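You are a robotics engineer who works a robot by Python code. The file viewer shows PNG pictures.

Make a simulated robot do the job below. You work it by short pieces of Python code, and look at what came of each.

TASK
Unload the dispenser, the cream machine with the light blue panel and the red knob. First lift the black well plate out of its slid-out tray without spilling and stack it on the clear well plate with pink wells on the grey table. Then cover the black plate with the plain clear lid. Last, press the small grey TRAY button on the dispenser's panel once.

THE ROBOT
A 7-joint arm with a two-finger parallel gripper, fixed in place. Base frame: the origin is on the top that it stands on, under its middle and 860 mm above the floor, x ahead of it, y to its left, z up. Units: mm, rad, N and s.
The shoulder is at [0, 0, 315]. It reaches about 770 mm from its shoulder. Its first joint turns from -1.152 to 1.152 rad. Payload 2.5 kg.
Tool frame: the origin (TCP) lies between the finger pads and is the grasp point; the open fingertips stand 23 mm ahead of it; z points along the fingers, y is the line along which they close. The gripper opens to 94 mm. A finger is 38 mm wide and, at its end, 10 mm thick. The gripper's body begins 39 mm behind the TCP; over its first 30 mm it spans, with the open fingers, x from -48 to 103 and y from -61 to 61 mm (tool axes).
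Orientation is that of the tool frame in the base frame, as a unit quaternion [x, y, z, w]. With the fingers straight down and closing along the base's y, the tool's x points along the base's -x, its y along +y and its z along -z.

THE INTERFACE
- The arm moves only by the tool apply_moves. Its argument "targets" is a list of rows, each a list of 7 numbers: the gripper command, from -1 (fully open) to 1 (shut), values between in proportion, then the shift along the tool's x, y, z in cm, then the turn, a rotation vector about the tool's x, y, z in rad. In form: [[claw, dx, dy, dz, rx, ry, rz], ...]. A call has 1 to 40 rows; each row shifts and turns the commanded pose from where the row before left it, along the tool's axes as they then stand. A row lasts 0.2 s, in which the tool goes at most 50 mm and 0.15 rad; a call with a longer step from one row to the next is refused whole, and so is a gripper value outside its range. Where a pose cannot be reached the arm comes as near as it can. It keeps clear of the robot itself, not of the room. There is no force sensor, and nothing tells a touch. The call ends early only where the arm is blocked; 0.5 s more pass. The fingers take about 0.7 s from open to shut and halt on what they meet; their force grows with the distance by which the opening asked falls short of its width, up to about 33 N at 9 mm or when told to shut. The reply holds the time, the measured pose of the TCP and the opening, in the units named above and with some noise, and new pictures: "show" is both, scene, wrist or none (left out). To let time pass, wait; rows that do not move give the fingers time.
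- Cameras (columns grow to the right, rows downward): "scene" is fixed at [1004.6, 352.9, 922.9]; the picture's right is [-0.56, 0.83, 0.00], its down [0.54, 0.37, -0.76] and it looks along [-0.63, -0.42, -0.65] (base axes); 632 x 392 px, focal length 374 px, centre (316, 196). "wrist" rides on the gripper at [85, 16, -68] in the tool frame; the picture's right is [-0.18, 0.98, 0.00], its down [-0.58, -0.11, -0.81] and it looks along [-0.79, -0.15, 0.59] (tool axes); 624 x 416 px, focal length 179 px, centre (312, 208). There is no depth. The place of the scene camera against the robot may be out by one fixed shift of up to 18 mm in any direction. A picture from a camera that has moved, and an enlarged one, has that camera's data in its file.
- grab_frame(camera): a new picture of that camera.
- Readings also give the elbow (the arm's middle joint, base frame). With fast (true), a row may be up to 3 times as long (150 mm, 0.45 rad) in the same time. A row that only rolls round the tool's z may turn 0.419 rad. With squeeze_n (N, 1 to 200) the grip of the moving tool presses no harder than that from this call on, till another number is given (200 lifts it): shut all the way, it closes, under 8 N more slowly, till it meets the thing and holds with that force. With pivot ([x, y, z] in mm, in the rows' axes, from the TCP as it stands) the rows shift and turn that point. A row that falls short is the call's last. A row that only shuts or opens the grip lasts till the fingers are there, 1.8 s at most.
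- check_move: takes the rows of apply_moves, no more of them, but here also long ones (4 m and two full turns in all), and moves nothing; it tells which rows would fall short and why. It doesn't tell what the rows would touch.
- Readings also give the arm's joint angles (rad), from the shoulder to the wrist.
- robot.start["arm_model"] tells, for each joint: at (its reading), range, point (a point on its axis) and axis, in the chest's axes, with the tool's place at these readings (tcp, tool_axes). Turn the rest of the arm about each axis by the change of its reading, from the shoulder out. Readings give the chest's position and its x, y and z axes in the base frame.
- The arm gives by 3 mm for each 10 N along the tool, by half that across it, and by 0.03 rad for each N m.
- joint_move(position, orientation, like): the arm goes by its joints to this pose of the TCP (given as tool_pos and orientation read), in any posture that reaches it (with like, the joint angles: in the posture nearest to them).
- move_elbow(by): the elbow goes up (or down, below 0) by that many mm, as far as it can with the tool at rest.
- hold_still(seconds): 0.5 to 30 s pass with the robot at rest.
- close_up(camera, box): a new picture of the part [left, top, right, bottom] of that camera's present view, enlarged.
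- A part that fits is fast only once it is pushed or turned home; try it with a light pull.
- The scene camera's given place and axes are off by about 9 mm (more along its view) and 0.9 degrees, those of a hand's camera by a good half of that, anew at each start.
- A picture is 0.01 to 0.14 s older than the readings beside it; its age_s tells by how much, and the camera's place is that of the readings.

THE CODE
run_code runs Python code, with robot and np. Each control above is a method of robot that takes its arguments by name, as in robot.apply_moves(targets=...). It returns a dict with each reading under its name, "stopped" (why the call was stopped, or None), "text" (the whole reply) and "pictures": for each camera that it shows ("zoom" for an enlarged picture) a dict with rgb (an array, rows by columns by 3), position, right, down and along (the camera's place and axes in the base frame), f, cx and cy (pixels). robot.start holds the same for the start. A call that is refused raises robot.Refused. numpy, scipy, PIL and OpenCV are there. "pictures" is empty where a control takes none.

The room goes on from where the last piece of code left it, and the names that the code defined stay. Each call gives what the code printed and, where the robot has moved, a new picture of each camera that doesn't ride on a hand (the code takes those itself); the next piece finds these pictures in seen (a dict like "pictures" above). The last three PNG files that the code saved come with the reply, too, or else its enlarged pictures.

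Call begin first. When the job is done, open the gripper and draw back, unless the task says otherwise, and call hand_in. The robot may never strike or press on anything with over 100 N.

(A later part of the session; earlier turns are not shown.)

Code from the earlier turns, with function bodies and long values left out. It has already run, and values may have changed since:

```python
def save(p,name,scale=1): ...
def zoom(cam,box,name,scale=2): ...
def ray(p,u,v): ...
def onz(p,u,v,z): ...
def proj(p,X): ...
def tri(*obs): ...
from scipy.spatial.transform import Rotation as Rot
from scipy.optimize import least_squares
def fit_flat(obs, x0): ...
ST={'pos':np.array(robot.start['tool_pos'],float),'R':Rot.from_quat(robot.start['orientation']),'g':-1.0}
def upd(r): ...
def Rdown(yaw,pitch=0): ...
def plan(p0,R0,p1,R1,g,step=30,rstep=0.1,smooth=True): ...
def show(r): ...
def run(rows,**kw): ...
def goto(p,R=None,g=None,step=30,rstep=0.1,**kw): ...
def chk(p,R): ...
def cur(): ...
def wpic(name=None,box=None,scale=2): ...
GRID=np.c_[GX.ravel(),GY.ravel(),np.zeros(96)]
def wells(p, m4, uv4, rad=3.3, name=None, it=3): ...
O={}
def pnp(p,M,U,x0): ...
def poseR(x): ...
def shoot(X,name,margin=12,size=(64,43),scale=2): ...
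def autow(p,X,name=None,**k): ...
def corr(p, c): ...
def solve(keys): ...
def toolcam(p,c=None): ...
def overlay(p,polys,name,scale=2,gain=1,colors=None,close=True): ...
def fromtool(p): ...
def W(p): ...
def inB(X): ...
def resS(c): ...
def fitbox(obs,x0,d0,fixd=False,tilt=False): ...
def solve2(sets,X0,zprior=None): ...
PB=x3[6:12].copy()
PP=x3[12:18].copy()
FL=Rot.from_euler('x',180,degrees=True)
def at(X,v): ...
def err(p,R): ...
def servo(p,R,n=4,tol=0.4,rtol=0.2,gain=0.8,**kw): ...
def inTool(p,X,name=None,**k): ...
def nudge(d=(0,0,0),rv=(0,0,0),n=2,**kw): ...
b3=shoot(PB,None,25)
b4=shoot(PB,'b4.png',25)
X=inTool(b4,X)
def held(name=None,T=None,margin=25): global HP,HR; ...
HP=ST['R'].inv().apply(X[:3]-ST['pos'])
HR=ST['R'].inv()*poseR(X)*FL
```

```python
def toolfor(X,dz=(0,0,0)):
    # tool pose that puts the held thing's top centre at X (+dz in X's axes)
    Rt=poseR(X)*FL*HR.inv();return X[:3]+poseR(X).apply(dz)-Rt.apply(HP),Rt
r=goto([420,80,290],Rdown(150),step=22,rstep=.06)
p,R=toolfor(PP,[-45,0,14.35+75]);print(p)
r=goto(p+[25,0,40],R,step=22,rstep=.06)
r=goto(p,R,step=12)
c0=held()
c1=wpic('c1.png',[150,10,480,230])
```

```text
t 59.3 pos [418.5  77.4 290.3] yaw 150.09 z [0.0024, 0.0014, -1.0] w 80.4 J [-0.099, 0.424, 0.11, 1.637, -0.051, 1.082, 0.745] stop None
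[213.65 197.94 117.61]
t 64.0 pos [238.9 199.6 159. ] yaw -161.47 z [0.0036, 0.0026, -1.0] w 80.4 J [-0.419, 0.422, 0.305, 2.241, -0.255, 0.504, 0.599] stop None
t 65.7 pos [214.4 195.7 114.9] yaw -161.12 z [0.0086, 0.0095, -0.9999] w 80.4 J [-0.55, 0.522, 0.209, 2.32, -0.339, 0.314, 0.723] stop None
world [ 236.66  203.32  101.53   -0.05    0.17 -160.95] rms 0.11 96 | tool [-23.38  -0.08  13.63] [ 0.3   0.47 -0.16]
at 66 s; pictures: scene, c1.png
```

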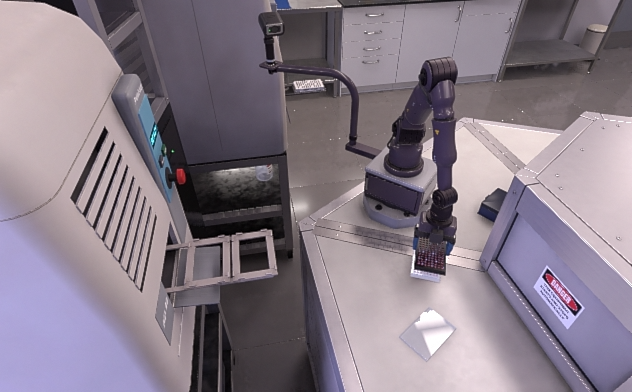

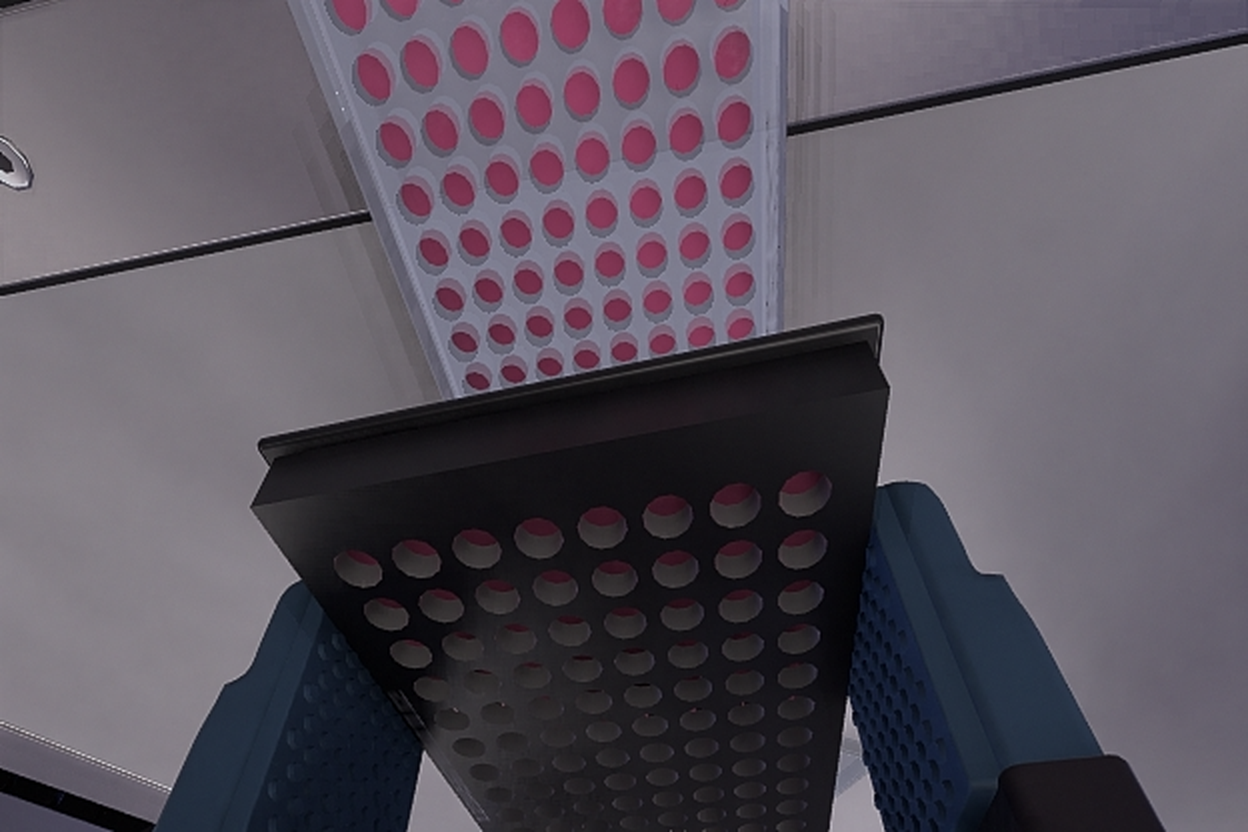

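```python
def camIn(p,X):
    Ri=poseR(X).inv();q=dict(p);q.update(position=Ri.apply(p['position']-X[:3]),right=Ri.apply(p['right']),down=Ri.apply(p['down']),along=Ri.apply(p['along']));return q
PC={k:camIn(W(O[k][0]),pnp(W(O[k][0]),*O[k][1:3],PP)[0]) for k in('p1','p2','p3')}
def screw(p,u,v,rad):
    g=np.asarray(p['rgb']).astype(float).mean(2);yy,xx=np.mgrid[:g.shape[0],:g.shape[1]]+.5
    for i in range(3):
        mk=(xx-u)**2+(yy-v)**2<rad**2;lo=np.percentile(g[mk],8);hi=np.percentile(g[mk],85)
        w=np.clip((hi*.6+lo*.4-g)/(.4*(hi-lo)),0,1)*mk;u,v=(w*xx).sum()/w.sum(),(w*yy).sum()/w.sum()
    return u,v
SL,e=tri(*[(PC[k],*screw(PC[k],u/2,v/2,rd)) for k,u,v,rd in[('p1',116,421,7),('p2',32,436,7),('p3',74,627,6)]]);print(SL,e)
SR,e=tri(*[(PC[k],*screw(PC[k],u/2,v/2,rd)) for k,u,v,rd in[('p1',998,258,8),('p2',1061,274,8)]]);print(SR,e)
for k,u,v in [('p1',998,258),('p2',1061,274)]: print(onz(PC[k],*screw(PC[k],u/2,v/2,8),SL[2]))
GRID0=GRID.copy()
def partwells(q,X,xmin,name=None,it=3,xmax=99):
    global GRID
    try:
        GRID=GRID0[(GRID0[:,0]>=xmin)&(GRID0[:,0]<=xmax)]
        return autow(q,X,name=name,it=it)[1:3]
    finally: GRID=GRID0
p,R=toolfor(PP,[-30,0,14.35+25]);r=goto(p,R,step=10)
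c0=held()
c2=wpic('c2.png',[130,10,500,230])
```

```text
[65.52 65.95 39.87] [array([ 18.3, -35.7]), array([-6.4, -0.4]), array([ 9.8, 35.5])]
[ 36.42 -65.3  -13.08] [array([ 0., -0.]), array([-0.1,  0.1])]
[ 54.25 -52.33  39.87]
[ 62.07 -46.55  39.87]
t 67.8 pos [199.1 193.5  68.4] yaw -161.47 z [0.0089, 0.0075, -0.9999] w 80.4 J [-0.698, 0.668, 0.08, 2.335, -0.374, 0.136, 0.808] stop None
world [ 221.42  200.95   55.01    0.04    0.14 -161.31] rms 0.13 96 | tool [-23.38  -0.09  13.64] [ 0.29  0.48 -0.16]
at 68 s; pictures: scene, c2.png
```

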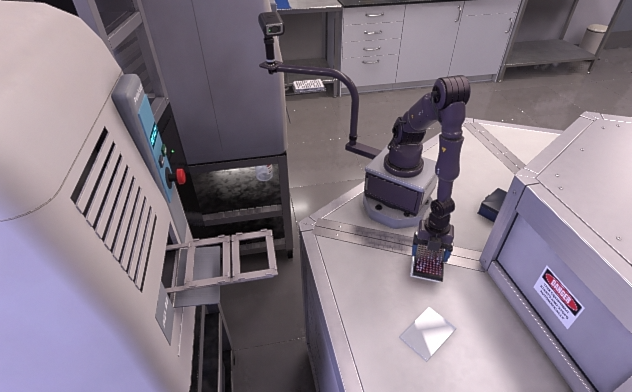

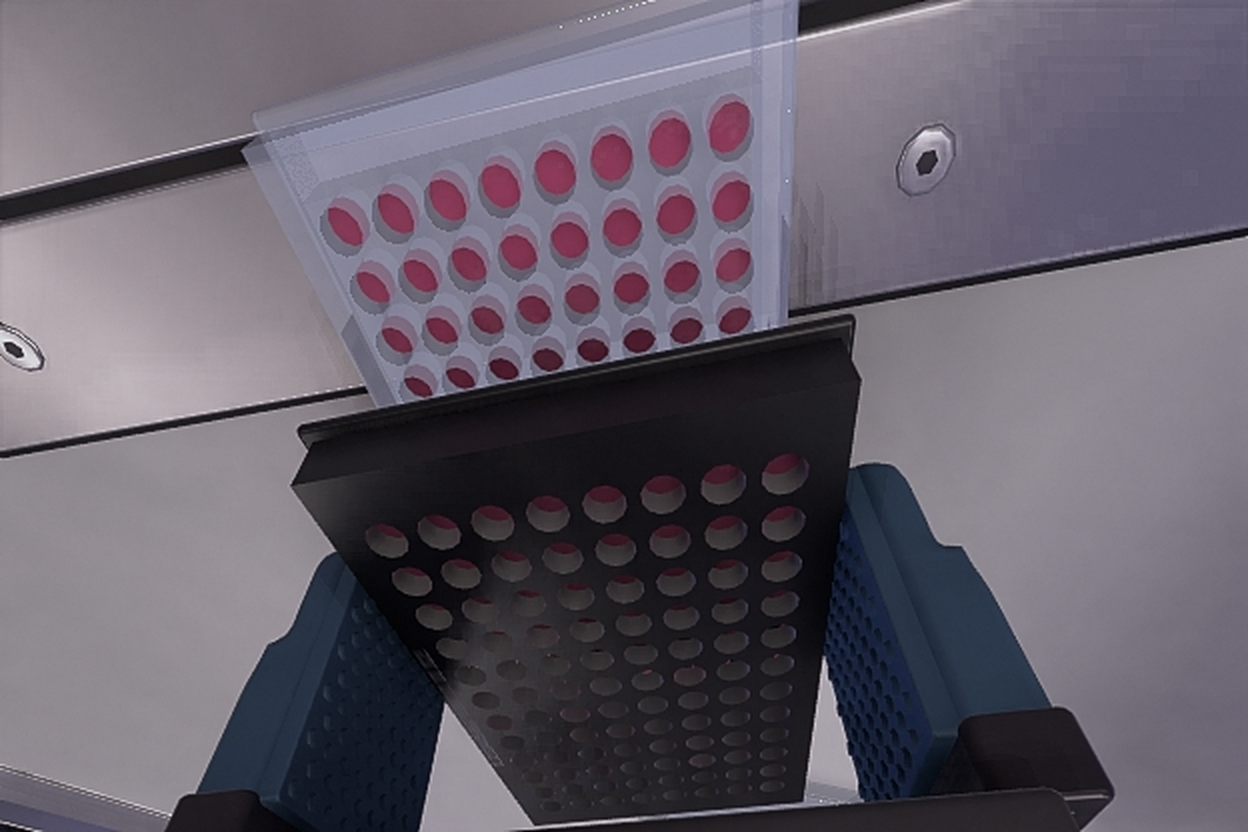

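```python
def relpose(p,Xp):
    # held top centre pose in the frame Xp
    Rh=p['tR']*HR*FL;ph=p['tpos']+p['tR'].apply(HP);Ri=poseR(Xp).inv()
    return np.r_[Ri.apply(ph-Xp[:3]),(Ri*Rh).as_euler('xyz',degrees=True)]
GRID=GRID0[GRID0[:,0]>=30]
M,U,H=wells(c2,[[49.5,31.5,0],[49.5,-31.5,0],[31.5,-31.5,0],[31.5,31.5,0]],np.array([(342,230),(729,128),(733,269),(395,346)])/2,name='rc.png',it=2)
GRID=GRID0
x,rms,n=pnp(W(c2),M,U,PP);print(x,rms,n,relpose(c2,x));PC['c2']=camIn(W(c2),x)
SL,e=tri(*[(PC[k],*screw(PC[k],u/2,v/2,rd)) for k,u,v,rd in[('p1',116,421,7),('p2',32,436,7),('c2',14,350,6)]]);print(SL,e)
SR,e=tri(*[(PC[k],*screw(PC[k],u/2,v/2,rd)) for k,u,v,rd in[('p1',998,258,8),('p2',1061,274,8),('c2',927,162,8)]]);print(SR,e)
```

```text
[193.77 189.71  13.19   0.15   0.03 198.86] 0.02879422249742036 24 [-29.81  -1.59  41.81  -0.11   0.11  -0.17]
[ 41.6  113.95 -12.81] [array([0. , 0.2]), array([ 0.2, -0.1]), array([-0.3, -0.1])]
[ 36.39 -65.33 -13.14] [array([ 0.1, -0. ]), array([-0. ,  0.1]), array([-0.1, -0.1])]
at 68 s; pictures: rc.png
```

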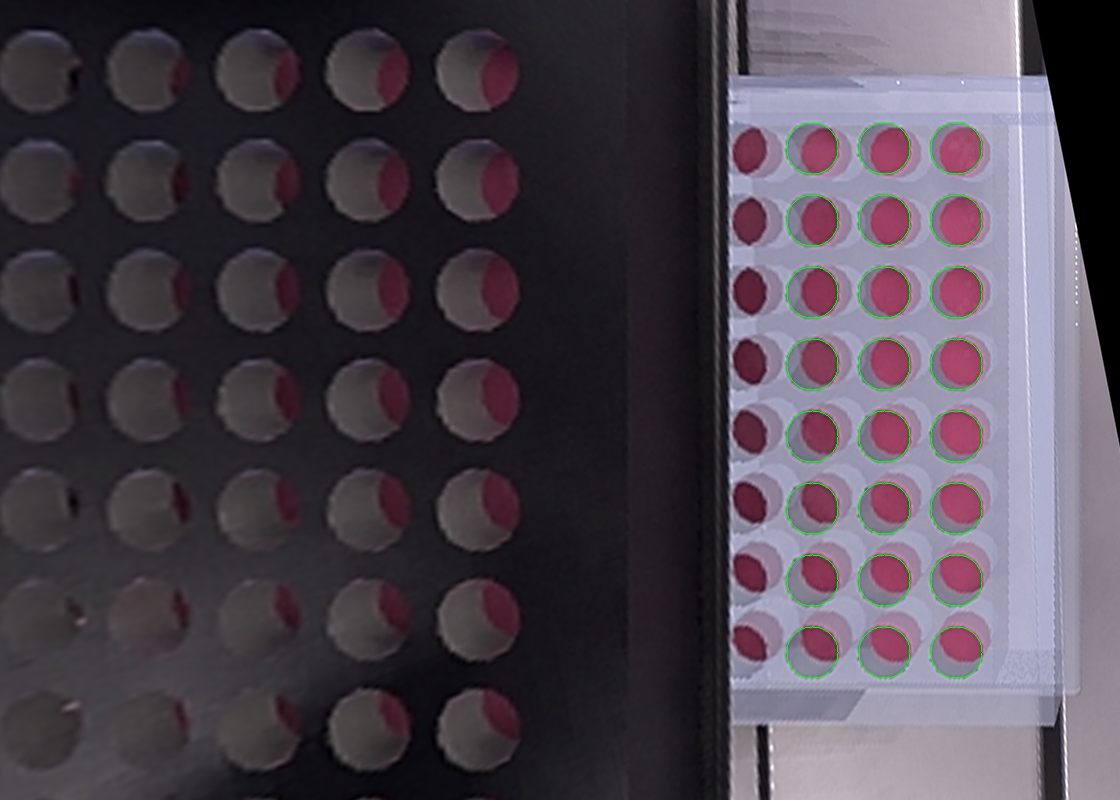

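```python
AM=robot.start['arm_model']
def FK(J):
    p=np.array(AM['tcp'],float);R=Rot.from_matrix(np.array(AM['tool_axes']).T)
    for i in range(6,-1,-1):
        a=np.array(AM['axis'][i]);Q=Rot.from_rotvec(a/np.linalg.norm(a)*(J[i]-AM['at'][i]));c=np.array(AM['point'][i])
        p=c+Q.apply(p-c);R=Q*R
    return p+[0,0,315],R
def T4(p,R): M=np.eye(4);M[:3,:3]=R.as_matrix();M[:3,3]=p;return M
def X4(x): return T4(x[:3],poseR(x))
def toX(M): return np.r_[M[:3,3],Rot.from_matrix(M[:3,:3]).as_euler('xyz',degrees=True)]
def avgFK(n=3):
    Js=[cur()['joint angles'] for i in range(n)];return T4(*FK(np.mean(Js,0)))
def relmove(rc,rd,step=5,**kw):
    Hh=T4(HP,HR*FL);D=Hh@np.linalg.inv(X4(rc))@X4(np.array(rd,float))@np.linalg.inv(Hh)
    return run(plan(np.zeros(3),Rot.identity(),D[:3,3],Rot.from_matrix(D[:3,:3]),ST['g'],step,.03)+[[ST['g'],0,0,0,0,0,0]],**kw)
rel=relpose(c2,x);F0=avgFK();print(toX(F0),toX(T4(ST['pos'],ST['R'])))
PPfk=F0@T4(HP,HR*FL)@np.linalg.inv(X4(rel));print('pink in FK',toX(PPfk))
def relFK(n=3): return toX(np.linalg.inv(PPfk)@avgFK(n)@T4(HP,HR*FL))
def camrel(p,rel):
    Tt=X4(rel)@np.linalg.inv(T4(HP,HR*FL));q=dict(p);q['tpos']=Tt[:3,3];q['tR']=Rot.from_matrix(Tt[:3,:3]);return W(q)
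def relScrew(rel0,name=None):
    pl=wpic();obs=[]
    for S in(SL,SR):
        u=proj(camrel(pl,rel0),S);z=wpic(None,[u[0]-30,u[1]-20,u[0]+30,u[1]+20])
        u=proj(camrel(z,rel0),S);rd=z['f']/np.linalg.norm(camrel(z,rel0)['position']-S)*2.6
        uu=screw(z,*u,rd);uu=screw(z,*uu,rd);obs.append((z,S,np.array(uu)))
    s=least_squares(lambda r:np.r_[np.concatenate([(proj(camrel(z,r),S)-u)/(z['f']/179.4*.1) for z,S,u in obs]),(r-rel0)/[2,2,2,.07,.07,.3]],rel0)
    print('screws',s.x,'cost %.2f'%s.cost);return s.x
relmove(rel,[0,0,20.5,0,0,0])
rf=relFK();print('FK',rf);rs=relScrew(rf)
c3=wpic(None,[130,50,500,230])
def rect(a,b,z): return [[a,b,z],[a,-b,z],[-a,-b,z],[-a,b,z]]
overlay(camrel(c3,rs),[rect(63.88,42.74,-14.35),rect(61.7,40.5,0)],'c3.png',2,1.3,[(0,255,0),(255,255,0)])
zs3=zoom('scene',[385,225,470,290],'zs3.png')
```

```text
[ 198.59  194.25   69.18  179.72    0.59 -161.51] [ 199.1   193.5    68.2   179.75    0.62 -161.47]
pink in FK [ 193.23  190.49   13.97    0.12   -0.   -161.18]
t 71.7 pos [171.6 182.2  47.5] yaw -161.47 z [0.0089, 0.0075, -0.9999] w 80.4 J [-0.827, 0.737, -0.009, 2.409, -0.351, -0.016, 0.848] stop None
FK [-0.58  0.56 20.33 -0.14  0.17 -0.21]
screws [-0.08  0.67 20.33 -0.14  0.17 -0.13] cost 0.07
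at 73 s; pictures: scene, c3.png, zs3.png
```

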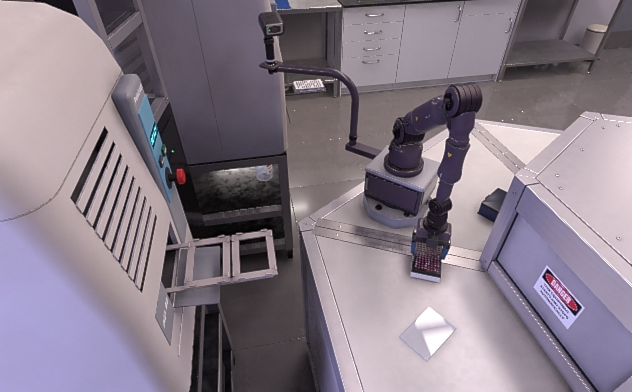

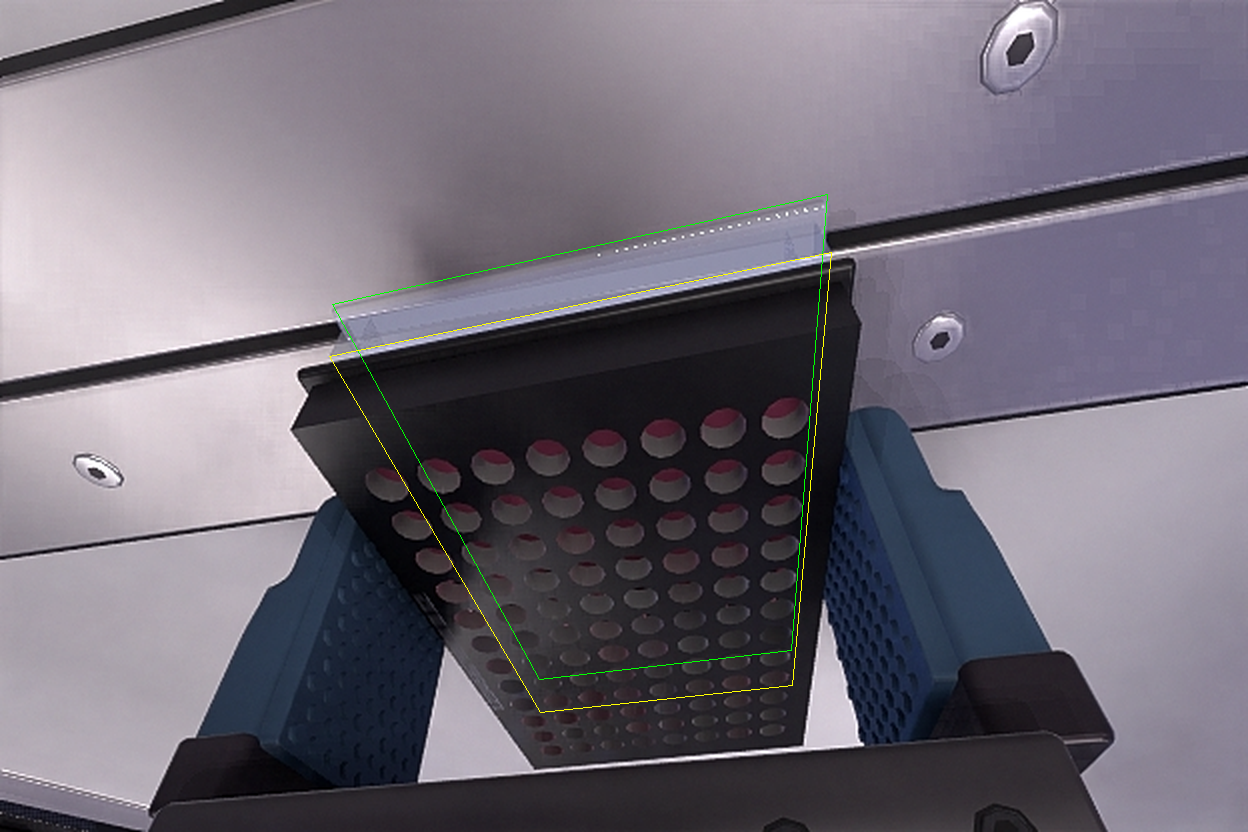

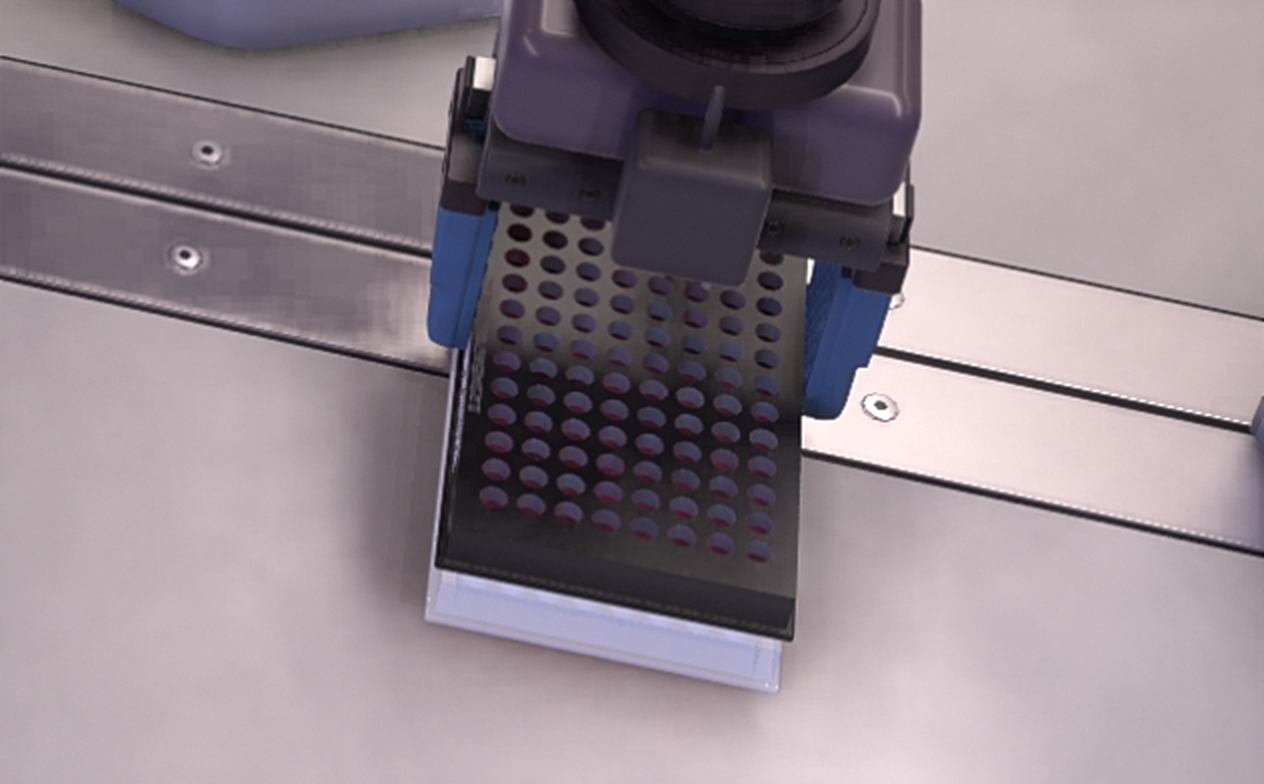

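```python
import os,glob
def step_to(rs,rd,step=2):
    relmove(rs,rd,step);rf=relFK(2);print('FK',rf);return relScrew(rf)
rs=step_to(rs,[0,0,17.5,0,0,0])
rs=step_to(rs,[0,0,15.8,0,0,0])
c3=wpic(None,[200,80,440,230])
overlay(camrel(c3,rs),[rect(63.88,42.74,-14.35),rect(61.7,40.5,0)],'c3.png',2,1.3,[(0,255,0),(255,255,0)])
```

```text
t 74.2 pos [171.5 184.5  44.9] yaw -161.47 z [0.0017, 0.0023, -1.0] w 80.4 J [-0.82, 0.745, 0.0, 2.398, -0.351, -0.005, 0.848] stop None
FK [-0.55 -0.77 17.9  -0.   -0.37 -0.17]
screws [ 0.03 -0.56 17.76 -0.   -0.37 -0.13] cost 0.06
t 75.9 pos [170.5 183.2  43.1] yaw -160.89 z [0.0066, 0.0092, -0.9999] w 80.4 J [-0.836, 0.754, -0.014, 2.4, -0.351, -0.026, 0.845] stop None
FK [-0.11 -1.22 16.27 -0.16  0.12  0.32]
screws [ 0.29 -0.71 15.94 -0.15  0.12  0.39] cost 0.09
at 77 s; pictures: scene, c3.png
```

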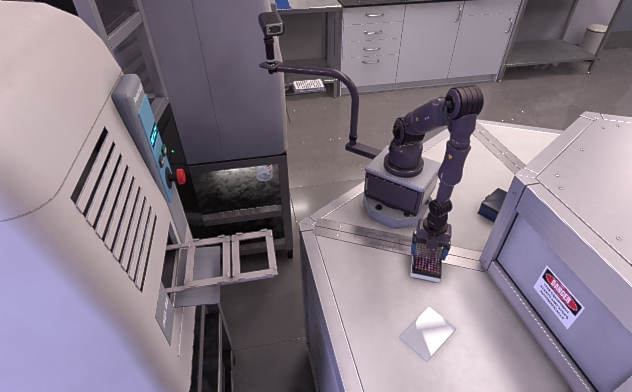

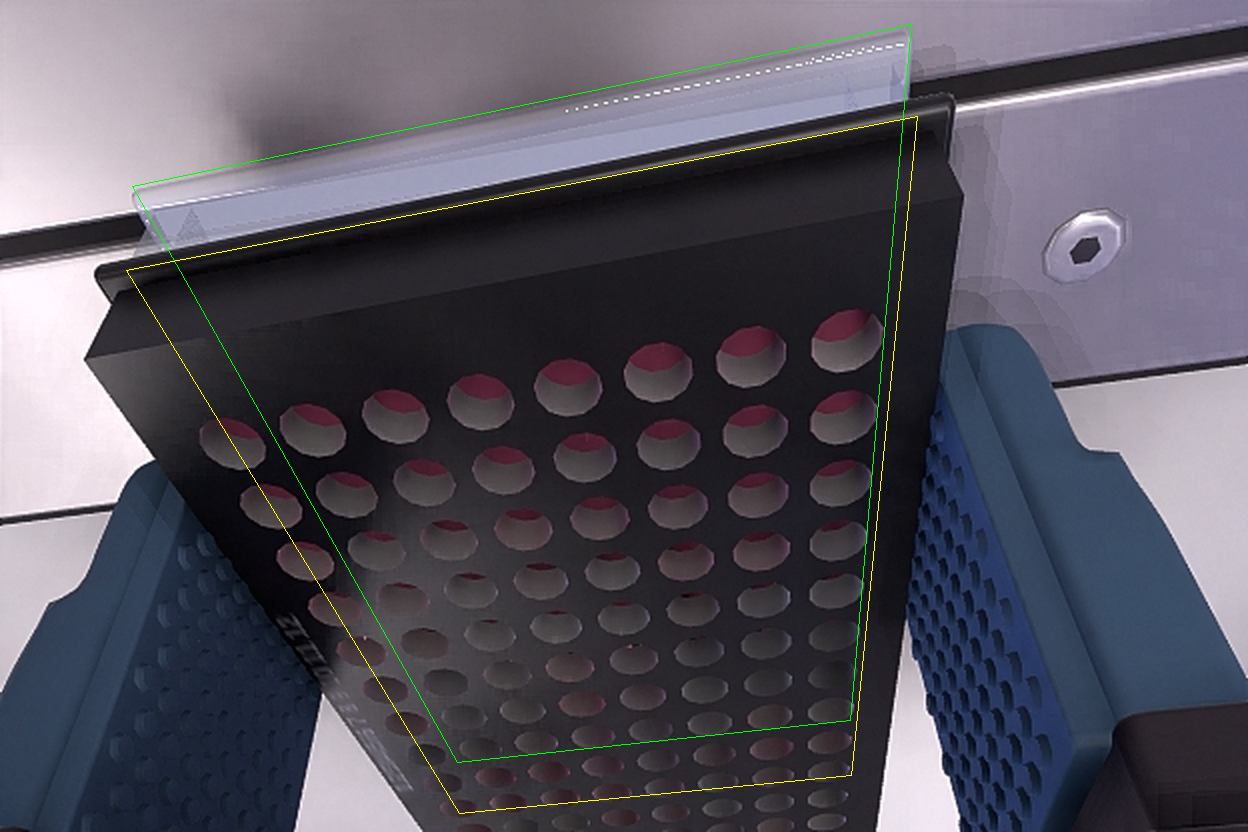

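```python
def trim(rs,z,n=6,tp=.3,tr=.2,gain=.6):
    for i in range(n):
        if max(abs(rs[0]),abs(rs[1]))<tp and abs(rs[5])<tr and abs(rs[2]-z)<.6 and max(abs(rs[3]),abs(rs[4]))<.35: break
        d=np.array([0,0,z,0,0,0])-rs;d*=[gain,gain,gain,gain*.5,gain*.5,gain]
        rs=step_to(rs,rs+d)
    return rs
rs=trim(rs,15.8)
c3=wpic(None,[200,80,440,230])
overlay(camrel(c3,rs),[rect(63.88,42.74,-14.35),rect(61.7,40.5,0)],'c3.png',2,1.3,[(0,255,0),(255,255,0)])
```

```text
t 77.4 pos [172.1 183.2  43.3] yaw -161.25 z [0.0066, 0.0092, -0.9999] w 80.4 J [-0.831, 0.756, -0.014, 2.4, -0.351, -0.028, 0.846] stop None
FK [-0.03  0.02 15.72 -0.14  0.   -0.15]
screws [-0.02  0.45 15.64 -0.13  0.   -0.13] cost 0.03
t 78.9 pos [172.  183.2  43.3] yaw -161.47 z [0.0089, 0.0075, -0.9999] w 80.4 J [-0.831, 0.756, -0.012, 2.4, -0.349, -0.026, 0.848] stop None
FK [-0.03  0.02 15.72 -0.14  0.   -0.15]
screws [-0.01  0.45 15.64 -0.13  0.   -0.13] cost 0.03
t 80.5 pos [172.2 183.2  43.1] yaw -161.11 z [0.0095, 0.0036, -0.9999] w 80.4 J [-0.843, 0.756, -0.021, 2.398, -0.347, -0.024, 0.846] stop None
FK [ 0.13  0.25 15.76  0.19  0.06  0.24]
screws [-0.    0.41 15.38  0.19  0.06  0.17] cost 0.05
t 82.0 pos [170.8 183.9  44.8] yaw -161.25 z [0.0072, 0.0052, -1.0] w 80.4 J [-0.843, 0.754, -0.017, 2.4, -0.346, -0.021, 0.848] stop None
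FK [ 0.59 -0.68 16.23  0.2   0.01  0.18]
screws [ 0.26 -0.53 16.13  0.2   0.01  0.16] cost 0.02
t 83.7 pos [172.3 184.7  44. ] yaw -161.25 z [0.0072, 0.0052, -1.0] w 80.4 J [-0.84, 0.754, -0.017, 2.396, -0.347, -0.021, 0.846] stop None
FK [-0.61 -0.48 16.32  0.14  0.11  0.15]
screws [-0.43 -0.01 15.97  0.14  0.11  0.21] cost 0.06
t 85.4 pos [170.8 183.4  43.1] yaw -161.81 z [0.0115, 0.0039, -0.9999] w 80.4 J [-0.841, 0.756, -0.017, 2.398, -0.342, -0.023, 0.852] stop None
FK [-0.26 -0.45 15.81  0.11  0.09 -0.42]
screws [ 0.1   0.33 15.72  0.12  0.09 -0.28] cost 0.21
at 86 s; pictures: scene, c3.png
```

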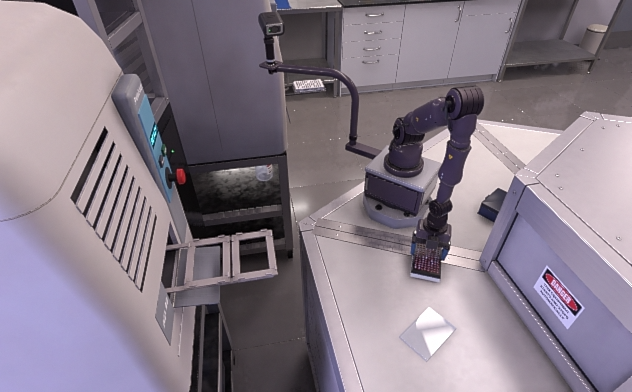

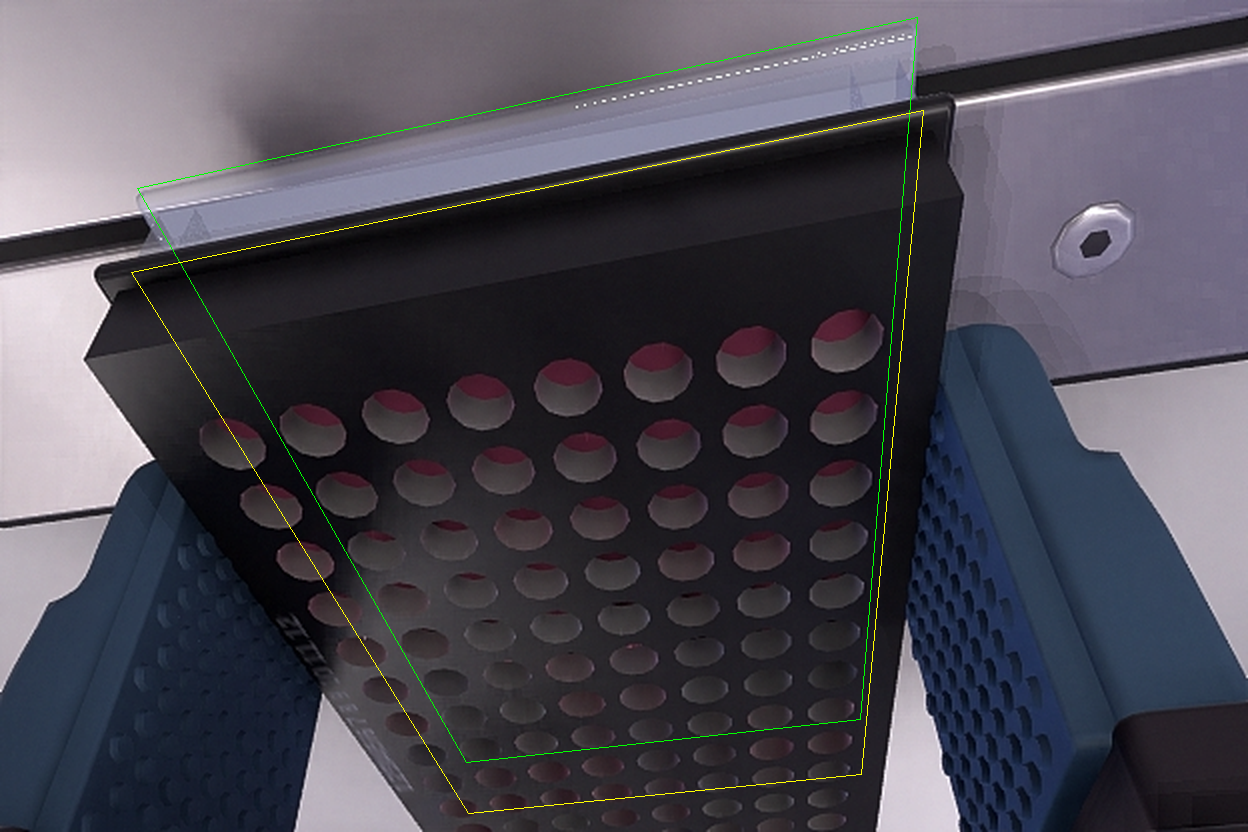

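```python
for i in range(4):
    nudge([0,0,1.0],n=2);rf=relFK(1);rs=relScrew(rf)
c4=held();
c3=wpic(None,[200,80,440,230])
rs=relScrew(relFK(1))
overlay(camrel(c3,rs),[rect(63.88,42.74,-14.35),rect(61.7,40.5,0)],'c3.png',2,1.3,[(0,255,0),(255,255,0)])
zs3=zoom('scene',[385,225,470,290],'zs3.png')
```

```text
t 87.1 pos [171.  181.4  42.8] yaw -161.81 z [0.0092, 0.0055, -0.9999] w 80.4 J [-0.84, 0.759, -0.017, 2.396, -0.344, -0.024, 0.85] stop None
screws [ 0.17  0.34 14.8   0.02  0.16 -0.24] cost 0.36
t 88.3 pos [171.  181.4  42.6] yaw -161.70 z [0.0073, 0.0052, -1.0] w 80.4 J [-0.836, 0.761, -0.016, 2.396, -0.344, -0.028, 0.85] stop None
screws [ 0.05  0.08 14.36  0.04  0.04 -0.34] cost 0.12
t 89.5 pos [170.9 181.6  42.6] yaw -161.70 z [0.0073, 0.0052, -1.0] w 80.4 J [-0.838, 0.761, -0.016, 2.396, -0.344, -0.026, 0.85] stop None
screws [ 0.07 -0.04 14.35  0.03  0.04 -0.34] cost 0.05
t 90.7 pos [170.9 181.7  42.6] yaw -161.70 z [0.0073, 0.0052, -1.0] w 80.4 J [-0.838, 0.761, -0.016, 2.396, -0.344, -0.028, 0.85] stop None
screws [ 0.14 -0.09 14.43 -0.05  0.11 -0.29] cost 0.12
world [ 193.21  189.01   29.07    0.14   -0.01 -161.55] rms 0.13 96 | tool [-23.36  -0.11  13.63] [ 0.29  0.5  -0.15]
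screws [ 0.14 -0.11 14.43 -0.04  0.09 -0.31] cost 0.11
at 92 s; pictures: scene, c3.png, zs3.png
```

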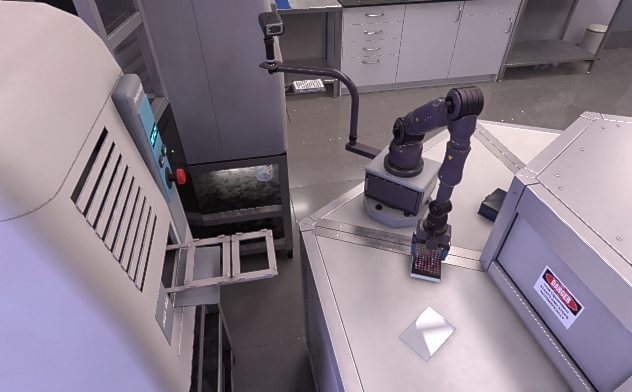

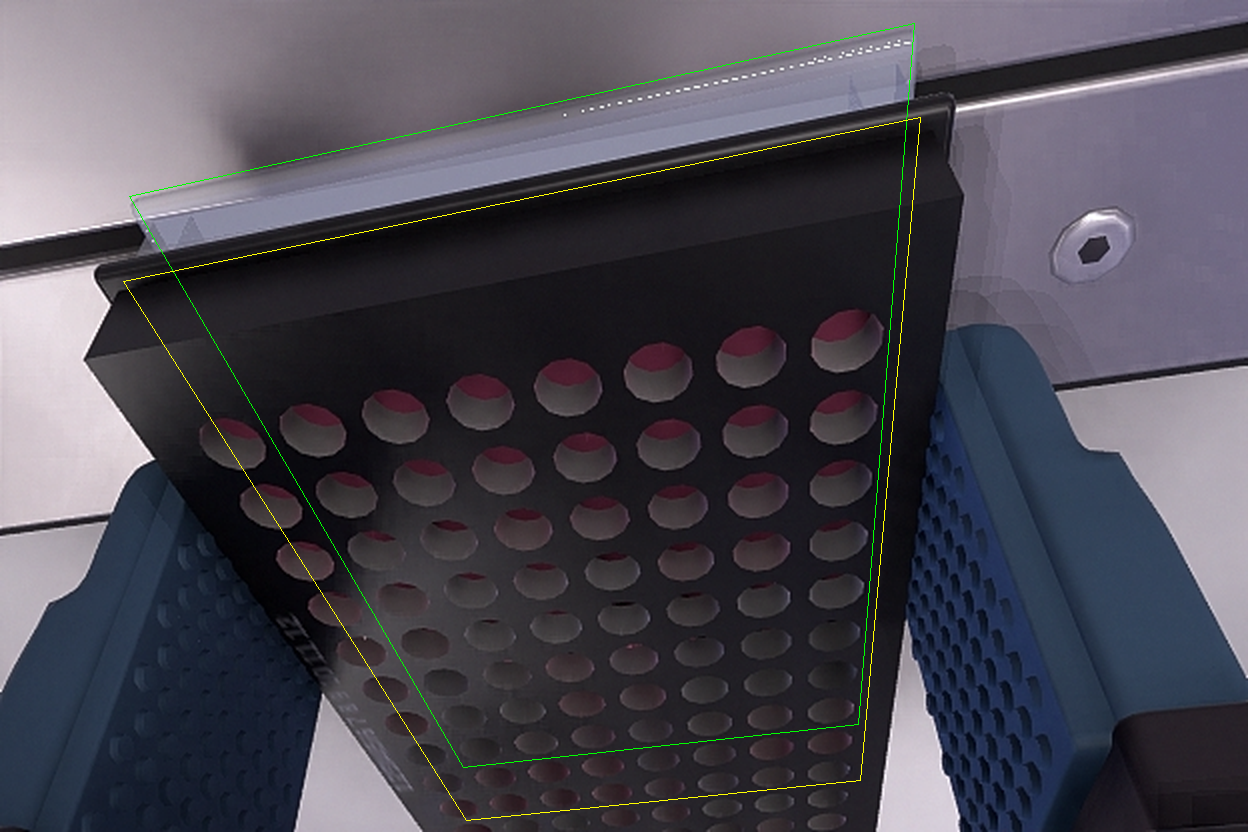

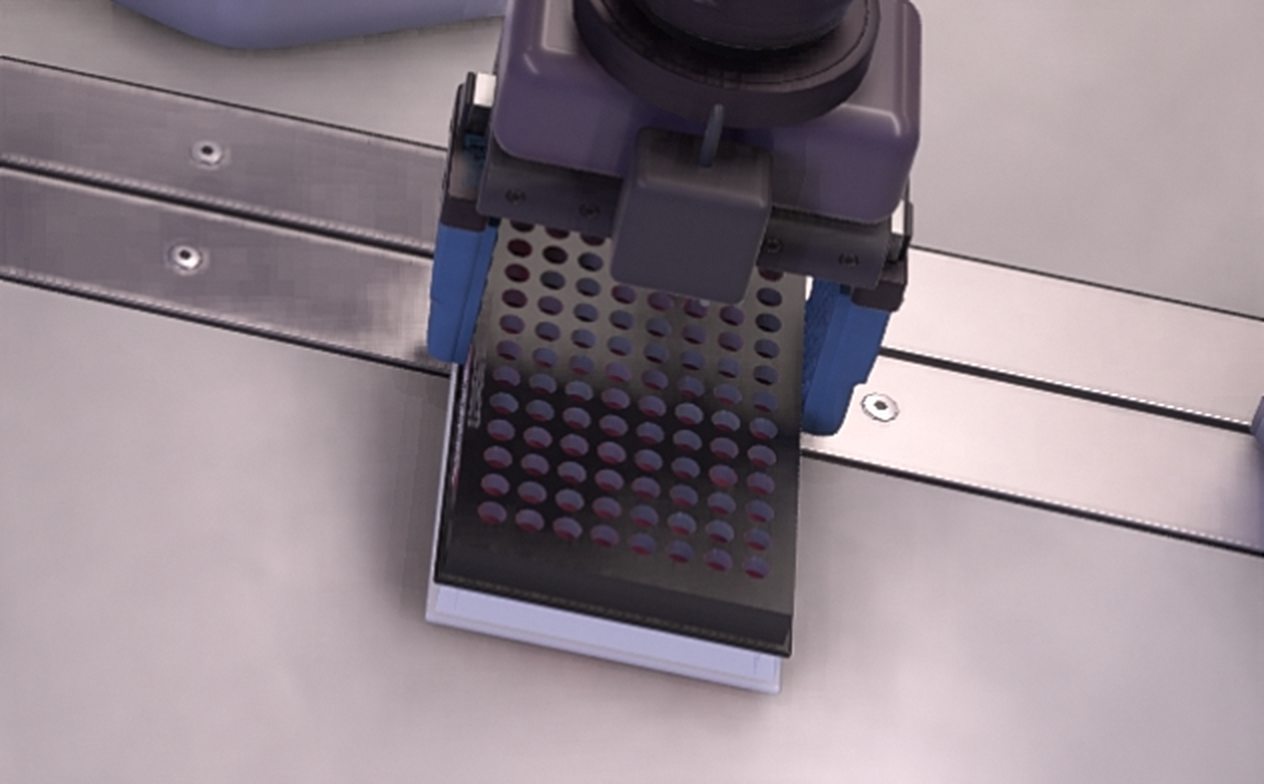

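```python
nudge([0,0,-1.8],n=2);rs=relScrew(relFK(1))
r=run([[1,0,0,0,0,0,0]]*2,squeeze_n=6)
ST['g']=-1.0
r=run([[-0.85,0,0,0,0,0,0],[-1,0,0,0,0,0,0],[-1,0,0,0,0,0,0]])
XB=PP.copy();XB[2]+=14.35
nudge([0,0,-15],n=5)
nudge([0,0,-25],n=3)
d1=shoot(XB,'d1.png',30);XB=inTool(d1,XB)
zs3=zoom('scene',[385,225,470,290],'zs3.png')
```

```text
t 92.4 pos [170.8 181.8  42.6] yaw -161.70 z [0.0073, 0.0052, -1.0] w 80.4 J [-0.838, 0.761, -0.016, 2.396, -0.342, -0.026, 0.85] stop None
screws [ 0.07 -0.31 14.35  0.04  0.02 -0.37] cost 0.07
t 93.4 pos [171.2 181.5  42.6] yaw -161.70 z [0.0073, 0.0052, -1.0] w 80.8 J [-0.834, 0.761, -0.014, 2.396, -0.344, -0.028, 0.848] stop None
t 94.4 pos [171.9 184.5  41.2] yaw -161.58 z [0.0073, 0.0052, -1.0] w 94.1 J [-0.834, 0.764, -0.014, 2.395, -0.344, -0.03, 0.848] stop None
t 95.7 pos [170.7 182.7  55.8] yaw -161.70 z [0.0073, 0.0052, -1.0] w 94.1 J [-0.813, 0.7, 0.007, 2.419, -0.344, 0.014, 0.843] stop None
t 96.8 pos [169.3 183.6  80.4] yaw -161.58 z [0.0073, 0.0052, -1.0] w 94.1 J [-0.768, 0.599, 0.058, 2.443, -0.337, 0.098, 0.831] stop None
world [192.98 190.38  28.03   0.09   0.05 198.6 ] rms 0.10 96 | tool [-24.17  -1.18  52.57] [ 0.24  0.44 -0.18]
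at 97 s; pictures: scene, d1.png, zs3.png
```

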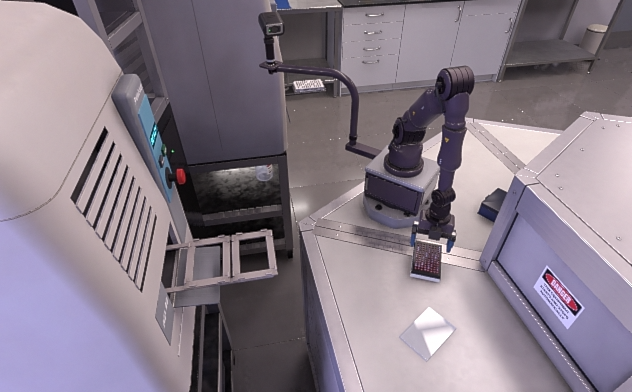

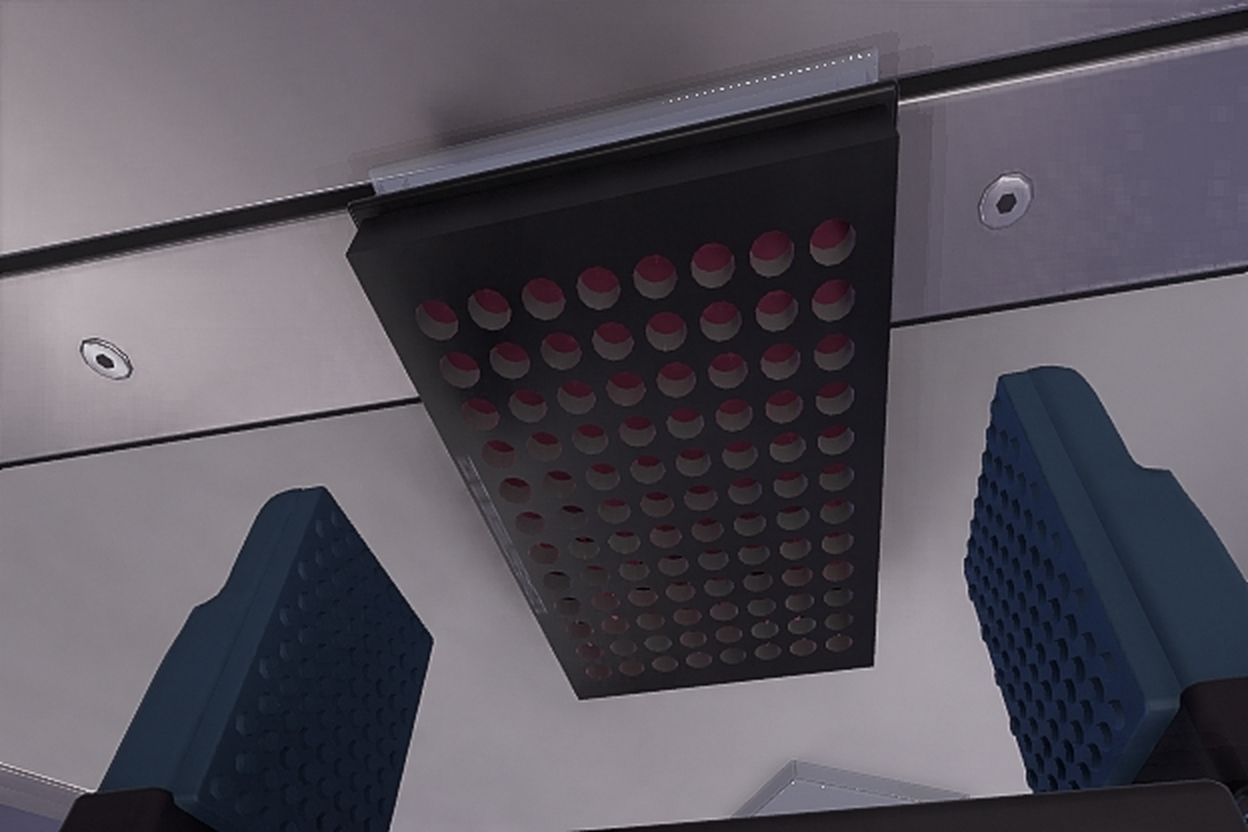

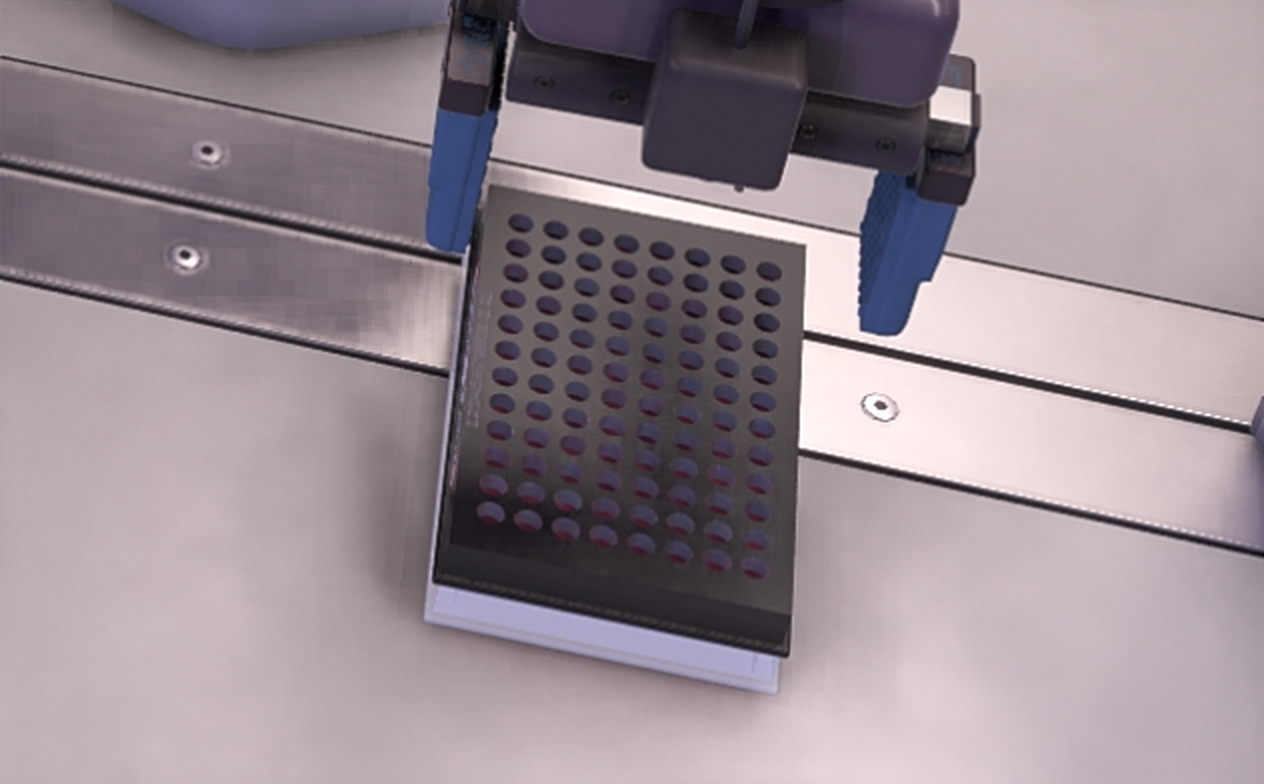

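```python
def wfk(p):
    F=avgFK(2);p['tpos']=F[:3,3];p['tR']=Rot.from_matrix(F[:3,:3]);return p
d1=wfk(d1);XB=inTool(d1,XB)
r=goto([200,195,125],step=25)
PL=np.array([414.7,282.1,8.5,0,0,166.2])
p,R=at(PL,[12,0,90]);r=goto(p,R,step=40)
l4=wfk(shoot(PL,'l4.png',12))
p,R=at(PL,[12,0,38]);r=goto(p,R,step=15)
l5=wfk(shoot(PL,'l5.png',12))
print(l5['tpos'],l4['tpos'])
```

```text
world [193.79 190.87  28.45  -0.01  -0.03 198.5 ] rms 0.11 96 | tool [-24.16  -1.19  52.54] [ 0.24  0.47 -0.18]
t 99.1 pos [200.5 194.1 126.4] yaw -161.70 z [0.0073, 0.0052, -1.0] w 94.1 J [-0.543, 0.461, 0.244, 2.367, -0.332, 0.333, 0.756] stop None
t 101.2 pos [402.2 286.9  97.3] yaw 166.33 z [-0.0022, -0.0017, -1.0] w 94.1 J [-0.536, 0.972, 0.126, 1.391, -0.145, 0.787, 0.948] stop None
t 103.7 pos [404.3 285.   45.9] yaw 165.99 z [-0.002, 0.0002, -1.0] w 94.1 J [-0.543, 1.098, 0.11, 1.342, -0.148, 0.709, 0.951] stop None
[404.11 284.45  46.22] [402.33 285.64  98.16]
at 105 s; pictures: scene, l4.png, l5.png
```

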